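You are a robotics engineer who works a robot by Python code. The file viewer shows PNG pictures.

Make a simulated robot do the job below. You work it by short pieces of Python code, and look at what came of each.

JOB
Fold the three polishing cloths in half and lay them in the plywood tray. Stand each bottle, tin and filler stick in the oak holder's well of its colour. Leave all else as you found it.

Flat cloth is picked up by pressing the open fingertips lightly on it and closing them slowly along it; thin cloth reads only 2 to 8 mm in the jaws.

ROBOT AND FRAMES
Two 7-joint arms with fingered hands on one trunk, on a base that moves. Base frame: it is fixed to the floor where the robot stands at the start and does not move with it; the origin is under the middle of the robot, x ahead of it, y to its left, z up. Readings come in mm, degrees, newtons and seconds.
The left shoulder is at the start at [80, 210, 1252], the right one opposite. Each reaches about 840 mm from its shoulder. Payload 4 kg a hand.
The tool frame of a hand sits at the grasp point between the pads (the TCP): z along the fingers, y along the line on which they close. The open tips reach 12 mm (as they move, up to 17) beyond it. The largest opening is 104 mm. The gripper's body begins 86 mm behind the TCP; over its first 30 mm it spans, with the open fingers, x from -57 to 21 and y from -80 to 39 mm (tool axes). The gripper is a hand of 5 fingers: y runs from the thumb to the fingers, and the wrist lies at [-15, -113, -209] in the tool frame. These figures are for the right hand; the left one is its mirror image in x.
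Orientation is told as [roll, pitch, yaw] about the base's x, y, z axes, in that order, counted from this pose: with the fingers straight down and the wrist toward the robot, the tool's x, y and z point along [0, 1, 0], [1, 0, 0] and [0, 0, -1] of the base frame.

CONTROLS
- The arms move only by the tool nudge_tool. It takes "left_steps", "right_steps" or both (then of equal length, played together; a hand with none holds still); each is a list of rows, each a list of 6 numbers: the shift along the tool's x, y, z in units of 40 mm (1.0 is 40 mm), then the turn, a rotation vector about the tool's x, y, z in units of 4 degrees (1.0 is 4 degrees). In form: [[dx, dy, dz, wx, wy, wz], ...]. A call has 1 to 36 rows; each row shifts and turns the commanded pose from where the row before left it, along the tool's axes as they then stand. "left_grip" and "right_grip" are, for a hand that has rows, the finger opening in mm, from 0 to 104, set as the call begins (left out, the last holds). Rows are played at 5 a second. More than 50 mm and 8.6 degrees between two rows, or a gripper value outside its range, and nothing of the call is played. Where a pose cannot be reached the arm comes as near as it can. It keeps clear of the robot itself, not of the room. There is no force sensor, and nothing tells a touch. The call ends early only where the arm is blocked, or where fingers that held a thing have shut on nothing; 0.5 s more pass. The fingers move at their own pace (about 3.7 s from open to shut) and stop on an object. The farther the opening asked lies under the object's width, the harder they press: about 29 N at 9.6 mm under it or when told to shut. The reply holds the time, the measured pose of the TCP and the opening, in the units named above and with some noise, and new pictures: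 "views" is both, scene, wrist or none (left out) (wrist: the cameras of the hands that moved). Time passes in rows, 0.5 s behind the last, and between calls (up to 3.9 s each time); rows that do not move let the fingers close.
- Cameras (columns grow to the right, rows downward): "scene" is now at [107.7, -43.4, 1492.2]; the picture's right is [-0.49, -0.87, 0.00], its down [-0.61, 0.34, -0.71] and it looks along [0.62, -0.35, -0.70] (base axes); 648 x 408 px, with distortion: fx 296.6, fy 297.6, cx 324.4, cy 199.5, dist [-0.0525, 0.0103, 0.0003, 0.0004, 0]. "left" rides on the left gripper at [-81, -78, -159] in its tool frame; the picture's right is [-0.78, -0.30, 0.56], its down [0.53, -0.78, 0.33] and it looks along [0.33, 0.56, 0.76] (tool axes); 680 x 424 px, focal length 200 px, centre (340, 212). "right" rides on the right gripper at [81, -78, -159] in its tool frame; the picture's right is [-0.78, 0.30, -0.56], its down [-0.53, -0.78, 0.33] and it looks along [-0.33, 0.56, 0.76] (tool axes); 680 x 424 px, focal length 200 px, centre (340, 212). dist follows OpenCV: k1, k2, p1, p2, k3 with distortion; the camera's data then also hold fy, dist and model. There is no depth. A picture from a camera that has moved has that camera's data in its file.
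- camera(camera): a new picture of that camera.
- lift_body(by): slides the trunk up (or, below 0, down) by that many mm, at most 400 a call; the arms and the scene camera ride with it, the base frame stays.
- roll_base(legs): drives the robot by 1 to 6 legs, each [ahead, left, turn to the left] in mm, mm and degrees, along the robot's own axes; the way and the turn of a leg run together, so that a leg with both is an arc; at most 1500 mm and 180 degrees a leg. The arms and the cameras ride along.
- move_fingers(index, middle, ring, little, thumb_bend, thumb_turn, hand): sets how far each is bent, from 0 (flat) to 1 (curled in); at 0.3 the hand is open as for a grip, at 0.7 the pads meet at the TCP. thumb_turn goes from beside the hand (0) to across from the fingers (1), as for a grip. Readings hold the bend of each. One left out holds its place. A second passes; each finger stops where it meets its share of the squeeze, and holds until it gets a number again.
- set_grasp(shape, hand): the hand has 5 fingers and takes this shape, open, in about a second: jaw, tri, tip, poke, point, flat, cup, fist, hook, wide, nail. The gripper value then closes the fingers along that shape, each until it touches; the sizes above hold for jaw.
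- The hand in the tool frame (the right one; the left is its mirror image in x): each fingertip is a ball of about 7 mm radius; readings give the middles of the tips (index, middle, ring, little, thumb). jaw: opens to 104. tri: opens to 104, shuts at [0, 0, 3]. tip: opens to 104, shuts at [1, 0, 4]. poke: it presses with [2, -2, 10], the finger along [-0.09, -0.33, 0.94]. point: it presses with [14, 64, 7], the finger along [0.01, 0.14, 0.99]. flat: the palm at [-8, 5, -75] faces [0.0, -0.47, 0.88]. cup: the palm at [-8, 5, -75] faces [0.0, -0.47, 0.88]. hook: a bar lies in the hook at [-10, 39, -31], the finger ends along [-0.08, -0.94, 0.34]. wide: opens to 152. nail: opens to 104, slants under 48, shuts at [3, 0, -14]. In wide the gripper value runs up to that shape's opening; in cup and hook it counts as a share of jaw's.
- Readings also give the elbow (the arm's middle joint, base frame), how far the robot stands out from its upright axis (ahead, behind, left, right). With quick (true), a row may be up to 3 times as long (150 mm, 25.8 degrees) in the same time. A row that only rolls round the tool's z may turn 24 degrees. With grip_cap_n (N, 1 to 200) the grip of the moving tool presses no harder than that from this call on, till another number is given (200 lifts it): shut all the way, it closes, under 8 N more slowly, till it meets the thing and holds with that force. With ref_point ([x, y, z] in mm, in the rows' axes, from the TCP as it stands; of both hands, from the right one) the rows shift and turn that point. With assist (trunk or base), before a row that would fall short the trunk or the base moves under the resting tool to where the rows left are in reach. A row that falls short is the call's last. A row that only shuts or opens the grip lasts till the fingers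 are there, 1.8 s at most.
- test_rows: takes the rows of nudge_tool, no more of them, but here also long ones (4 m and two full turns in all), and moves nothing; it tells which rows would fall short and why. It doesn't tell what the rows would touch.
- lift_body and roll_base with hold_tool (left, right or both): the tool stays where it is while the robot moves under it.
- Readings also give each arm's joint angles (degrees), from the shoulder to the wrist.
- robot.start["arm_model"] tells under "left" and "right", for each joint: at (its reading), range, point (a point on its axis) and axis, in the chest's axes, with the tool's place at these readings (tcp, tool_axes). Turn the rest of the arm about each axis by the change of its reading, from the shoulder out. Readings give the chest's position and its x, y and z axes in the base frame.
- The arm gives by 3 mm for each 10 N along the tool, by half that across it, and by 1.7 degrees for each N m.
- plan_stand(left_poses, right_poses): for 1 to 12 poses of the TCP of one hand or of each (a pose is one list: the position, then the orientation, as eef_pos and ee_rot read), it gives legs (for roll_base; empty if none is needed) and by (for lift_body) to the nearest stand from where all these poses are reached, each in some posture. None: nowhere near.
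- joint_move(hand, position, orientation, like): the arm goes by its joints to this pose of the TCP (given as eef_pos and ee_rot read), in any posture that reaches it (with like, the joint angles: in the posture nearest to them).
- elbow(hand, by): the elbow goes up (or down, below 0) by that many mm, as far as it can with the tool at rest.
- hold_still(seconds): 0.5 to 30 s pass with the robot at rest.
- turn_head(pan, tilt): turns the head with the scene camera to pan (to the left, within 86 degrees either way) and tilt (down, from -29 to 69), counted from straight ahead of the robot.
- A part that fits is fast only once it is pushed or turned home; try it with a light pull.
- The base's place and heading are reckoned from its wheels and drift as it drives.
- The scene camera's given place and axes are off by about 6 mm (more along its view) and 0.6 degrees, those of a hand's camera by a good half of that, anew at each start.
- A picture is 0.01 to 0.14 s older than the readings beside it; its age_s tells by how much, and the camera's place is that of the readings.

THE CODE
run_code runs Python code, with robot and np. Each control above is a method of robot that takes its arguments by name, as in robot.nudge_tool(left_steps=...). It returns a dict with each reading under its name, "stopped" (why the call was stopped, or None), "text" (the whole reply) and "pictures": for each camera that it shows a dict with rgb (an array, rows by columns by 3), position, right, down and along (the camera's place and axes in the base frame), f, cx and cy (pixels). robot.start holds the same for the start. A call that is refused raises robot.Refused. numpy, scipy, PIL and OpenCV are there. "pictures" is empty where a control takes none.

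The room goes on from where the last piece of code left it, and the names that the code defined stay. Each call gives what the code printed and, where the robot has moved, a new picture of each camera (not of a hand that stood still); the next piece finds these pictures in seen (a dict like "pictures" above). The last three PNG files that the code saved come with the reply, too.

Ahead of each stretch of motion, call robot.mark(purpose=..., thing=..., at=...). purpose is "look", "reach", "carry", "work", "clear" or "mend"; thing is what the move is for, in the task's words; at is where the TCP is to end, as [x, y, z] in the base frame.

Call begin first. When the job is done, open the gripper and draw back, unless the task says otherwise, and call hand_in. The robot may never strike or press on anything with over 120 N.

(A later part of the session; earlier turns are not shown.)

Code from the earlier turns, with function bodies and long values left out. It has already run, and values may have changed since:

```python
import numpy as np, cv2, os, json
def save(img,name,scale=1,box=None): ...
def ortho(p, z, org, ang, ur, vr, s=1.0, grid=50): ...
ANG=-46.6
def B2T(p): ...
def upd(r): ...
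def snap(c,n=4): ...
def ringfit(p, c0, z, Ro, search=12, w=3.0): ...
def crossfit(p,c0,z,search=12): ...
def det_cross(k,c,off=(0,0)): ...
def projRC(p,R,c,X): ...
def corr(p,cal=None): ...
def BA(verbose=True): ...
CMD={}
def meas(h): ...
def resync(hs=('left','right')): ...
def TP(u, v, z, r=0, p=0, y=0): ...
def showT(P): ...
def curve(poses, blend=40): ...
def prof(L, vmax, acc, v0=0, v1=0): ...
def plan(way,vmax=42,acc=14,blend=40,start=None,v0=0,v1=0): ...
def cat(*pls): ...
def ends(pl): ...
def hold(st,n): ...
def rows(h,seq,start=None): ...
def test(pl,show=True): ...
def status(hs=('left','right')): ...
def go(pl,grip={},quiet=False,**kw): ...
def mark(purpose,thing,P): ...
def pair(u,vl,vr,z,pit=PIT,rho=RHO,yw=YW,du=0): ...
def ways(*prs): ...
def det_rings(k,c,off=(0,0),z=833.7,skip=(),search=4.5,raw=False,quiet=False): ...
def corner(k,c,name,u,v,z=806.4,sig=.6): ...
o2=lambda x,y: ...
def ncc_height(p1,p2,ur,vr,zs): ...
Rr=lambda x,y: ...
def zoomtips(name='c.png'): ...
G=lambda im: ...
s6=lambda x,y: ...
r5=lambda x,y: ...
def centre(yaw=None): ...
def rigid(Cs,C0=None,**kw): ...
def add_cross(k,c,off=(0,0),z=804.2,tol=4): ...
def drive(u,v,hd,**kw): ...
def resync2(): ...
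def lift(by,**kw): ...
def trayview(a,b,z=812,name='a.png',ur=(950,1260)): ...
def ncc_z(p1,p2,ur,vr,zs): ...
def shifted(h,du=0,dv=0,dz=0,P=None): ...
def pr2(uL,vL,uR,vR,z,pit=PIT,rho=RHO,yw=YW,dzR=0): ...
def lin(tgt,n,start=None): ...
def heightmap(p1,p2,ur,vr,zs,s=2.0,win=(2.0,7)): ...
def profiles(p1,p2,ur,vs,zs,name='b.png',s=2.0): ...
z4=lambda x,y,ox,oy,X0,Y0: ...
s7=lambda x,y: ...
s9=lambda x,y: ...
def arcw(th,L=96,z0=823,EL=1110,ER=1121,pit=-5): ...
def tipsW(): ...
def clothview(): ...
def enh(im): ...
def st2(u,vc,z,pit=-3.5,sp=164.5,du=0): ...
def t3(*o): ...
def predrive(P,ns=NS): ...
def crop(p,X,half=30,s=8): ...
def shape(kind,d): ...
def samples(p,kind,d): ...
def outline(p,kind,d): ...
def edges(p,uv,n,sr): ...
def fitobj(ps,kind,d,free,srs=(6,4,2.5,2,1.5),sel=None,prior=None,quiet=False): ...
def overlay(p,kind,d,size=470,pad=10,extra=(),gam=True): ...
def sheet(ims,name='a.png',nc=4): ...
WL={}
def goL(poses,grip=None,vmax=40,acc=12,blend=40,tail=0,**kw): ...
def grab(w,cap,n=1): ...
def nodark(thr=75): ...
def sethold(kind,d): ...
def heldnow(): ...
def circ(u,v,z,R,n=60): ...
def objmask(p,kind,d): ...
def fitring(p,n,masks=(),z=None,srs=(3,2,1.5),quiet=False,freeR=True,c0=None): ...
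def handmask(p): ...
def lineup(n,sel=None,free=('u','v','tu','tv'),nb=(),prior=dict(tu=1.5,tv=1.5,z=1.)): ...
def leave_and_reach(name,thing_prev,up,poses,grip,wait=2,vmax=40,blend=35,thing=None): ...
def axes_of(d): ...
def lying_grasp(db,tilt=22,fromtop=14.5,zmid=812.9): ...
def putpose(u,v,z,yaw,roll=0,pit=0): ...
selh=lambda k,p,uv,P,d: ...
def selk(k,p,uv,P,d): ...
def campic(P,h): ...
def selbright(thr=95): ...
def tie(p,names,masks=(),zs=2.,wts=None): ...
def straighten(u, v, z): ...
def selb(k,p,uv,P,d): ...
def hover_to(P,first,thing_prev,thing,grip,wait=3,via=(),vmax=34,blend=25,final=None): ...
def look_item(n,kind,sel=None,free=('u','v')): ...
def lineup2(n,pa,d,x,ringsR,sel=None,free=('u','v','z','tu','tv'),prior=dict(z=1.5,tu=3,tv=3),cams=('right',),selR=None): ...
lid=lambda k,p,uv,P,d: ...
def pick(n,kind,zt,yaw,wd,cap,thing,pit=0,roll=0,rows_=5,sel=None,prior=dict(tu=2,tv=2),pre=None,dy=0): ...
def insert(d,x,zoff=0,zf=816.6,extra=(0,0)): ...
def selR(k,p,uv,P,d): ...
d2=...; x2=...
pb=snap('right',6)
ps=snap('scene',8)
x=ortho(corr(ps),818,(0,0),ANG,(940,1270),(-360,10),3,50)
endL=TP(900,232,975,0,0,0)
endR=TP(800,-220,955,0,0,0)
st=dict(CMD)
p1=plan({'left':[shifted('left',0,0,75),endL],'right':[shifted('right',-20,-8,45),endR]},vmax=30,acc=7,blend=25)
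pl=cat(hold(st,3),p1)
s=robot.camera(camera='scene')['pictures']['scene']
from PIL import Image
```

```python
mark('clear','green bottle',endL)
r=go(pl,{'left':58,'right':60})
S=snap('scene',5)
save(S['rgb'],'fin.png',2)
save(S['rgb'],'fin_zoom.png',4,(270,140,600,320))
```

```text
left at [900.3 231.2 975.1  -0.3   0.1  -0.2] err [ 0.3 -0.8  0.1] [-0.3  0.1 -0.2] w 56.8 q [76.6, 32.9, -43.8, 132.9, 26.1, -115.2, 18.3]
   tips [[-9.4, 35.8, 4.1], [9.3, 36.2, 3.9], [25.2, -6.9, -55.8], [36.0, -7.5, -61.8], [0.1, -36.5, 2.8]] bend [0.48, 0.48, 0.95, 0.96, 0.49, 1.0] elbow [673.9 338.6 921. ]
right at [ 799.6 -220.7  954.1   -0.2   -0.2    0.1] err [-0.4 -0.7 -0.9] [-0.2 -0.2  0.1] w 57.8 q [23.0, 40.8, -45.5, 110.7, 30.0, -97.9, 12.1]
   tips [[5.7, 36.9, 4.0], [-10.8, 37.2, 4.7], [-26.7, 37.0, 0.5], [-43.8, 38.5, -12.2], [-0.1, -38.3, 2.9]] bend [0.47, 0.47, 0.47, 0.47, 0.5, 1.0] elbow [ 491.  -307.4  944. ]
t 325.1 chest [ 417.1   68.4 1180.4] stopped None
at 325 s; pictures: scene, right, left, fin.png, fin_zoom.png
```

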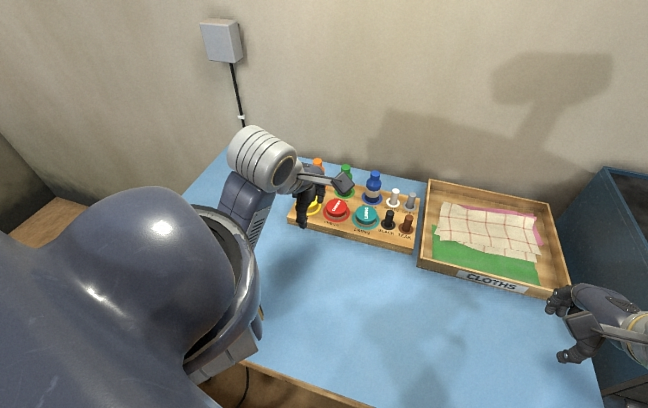

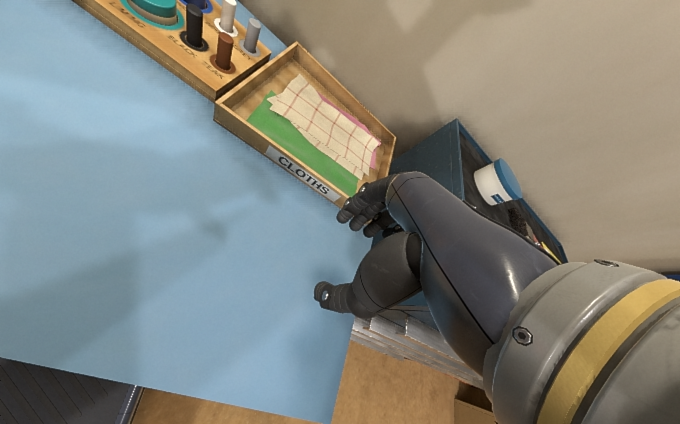

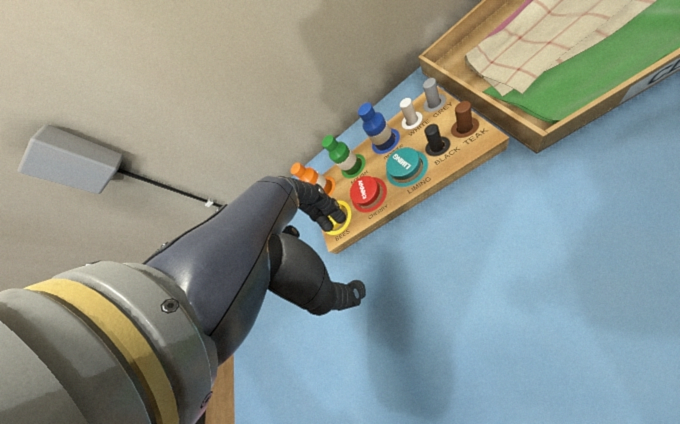

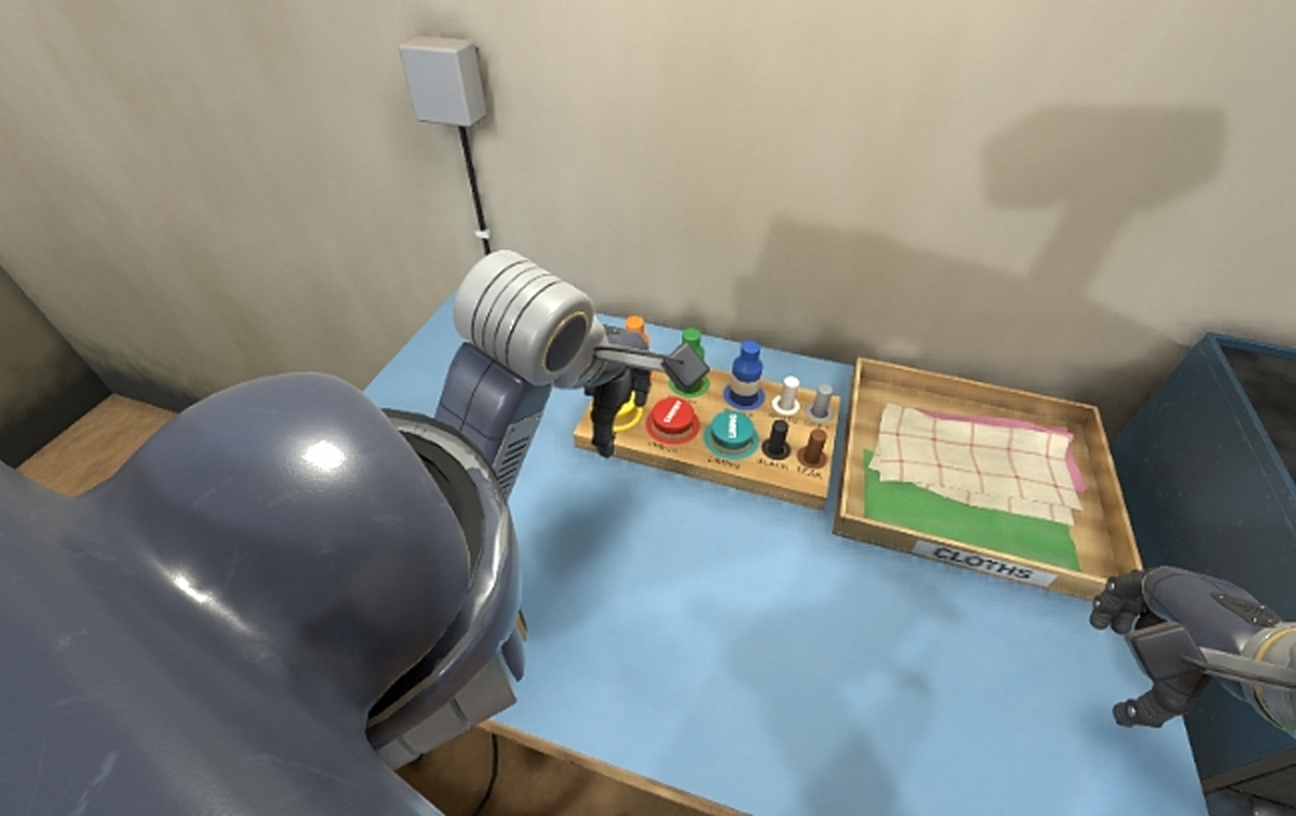

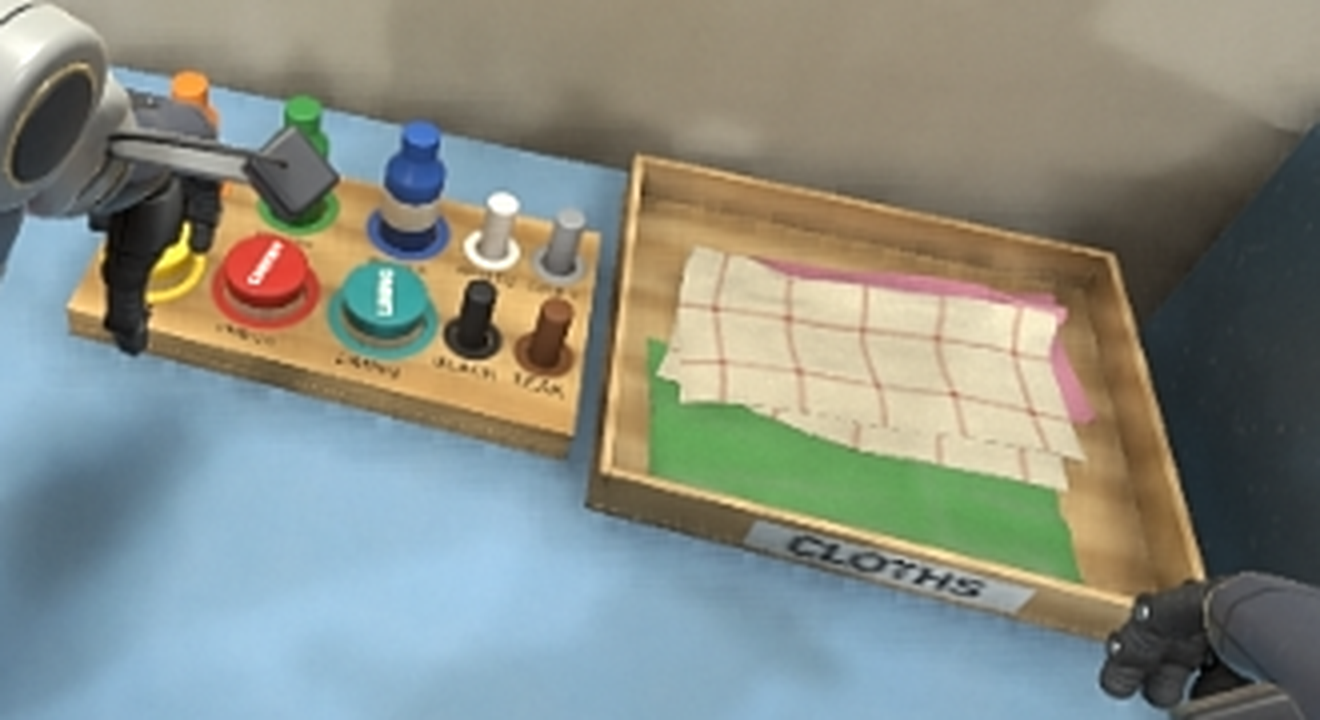

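```python
status()
A=snap('left',5); B=snap('right',5); S=snap('scene',5)
save(A['rgb'],'chk_holder.png',4,(270,55,530,265))
save(B['rgb'],'chk_tray.png',4,(190,25,420,220))
save(S['rgb'],'chk_scene.png',4,(270,140,600,320))
```

```text
left at [900.3 231.2 975.1  -0.3   0.1  -0.2] err [ 0.3 -0.8  0.1] [-0.3  0.1 -0.2] w 56.8 q [76.6, 32.9, -43.8, 132.9, 26.1, -115.2, 18.3]
   tips [[-9.4, 35.8, 4.1], [9.3, 36.2, 3.9], [25.2, -6.9, -55.8], [36.0, -7.5, -61.8], [0.1, -36.5, 2.8]] bend [0.48, 0.48, 0.95, 0.96, 0.49, 1.0] elbow [673.9 338.6 921. ]
right at [ 799.6 -220.7  954.1   -0.2   -0.2    0.1] err [-0.4 -0.7 -0.9] [-0.2 -0.2  0.1] w 57.8 q [23.0, 40.8, -45.5, 110.7, 30.0, -97.9, 12.1]
   tips [[5.7, 36.9, 4.0], [-10.8, 37.2, 4.7], [-26.7, 37.0, 0.5], [-43.8, 38.5, -12.2], [-0.1, -38.3, 2.9]] bend [0.47, 0.47, 0.47, 0.47, 0.5, 1.0] elbow [ 491.  -307.4  944. ]
t 325.1 chest [ 417.1   68.4 1180.4] stopped None
at 325 s; pictures: chk_holder.png, chk_tray.png, chk_scene.png
```

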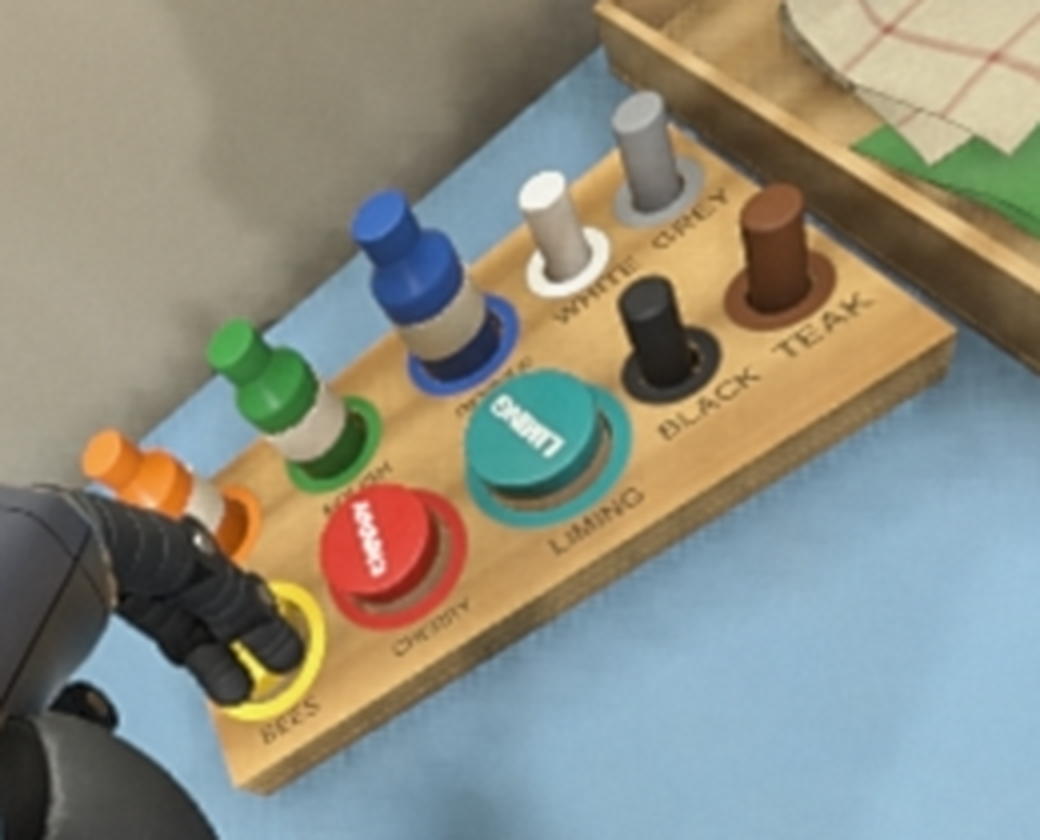

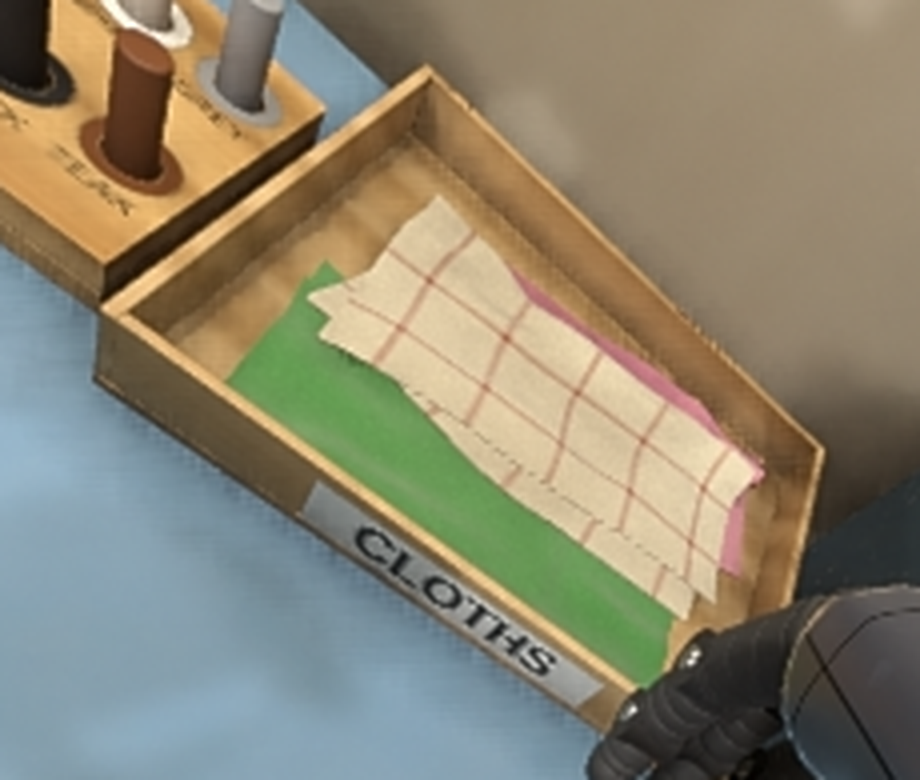

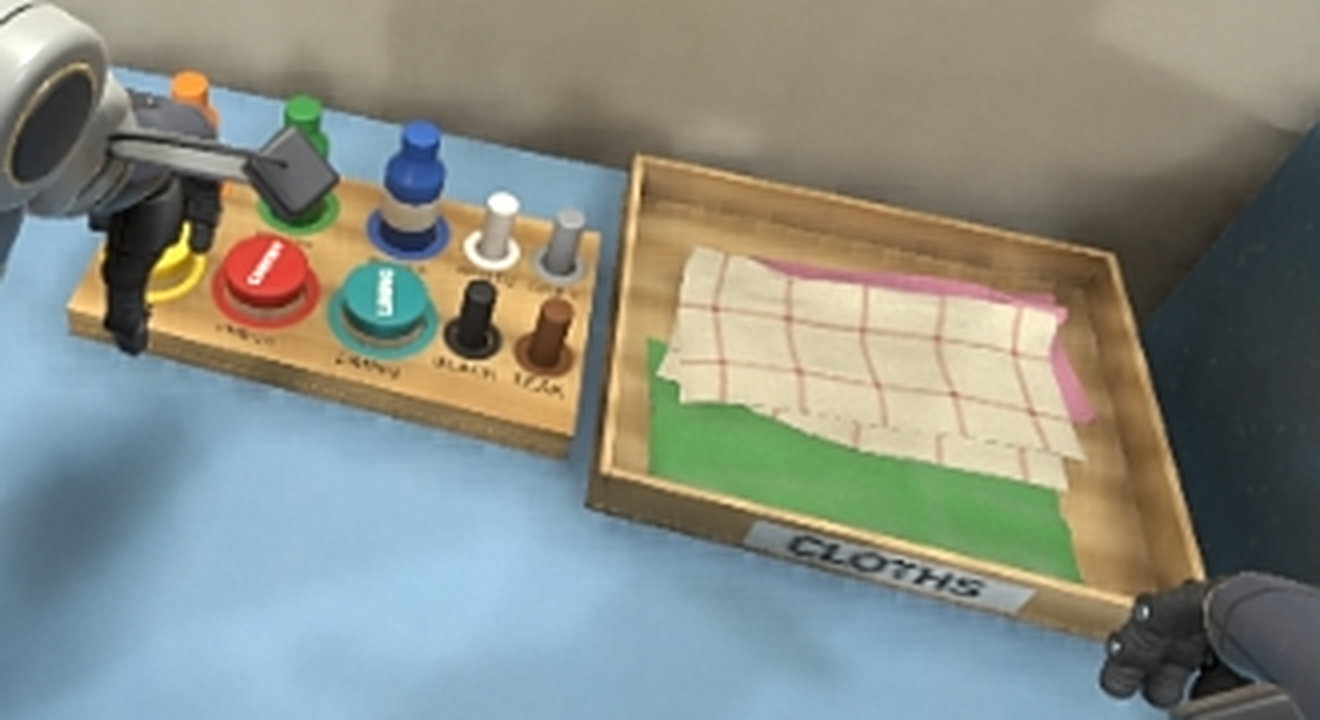

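Request:
hand_in()

```text
Handed in.
```

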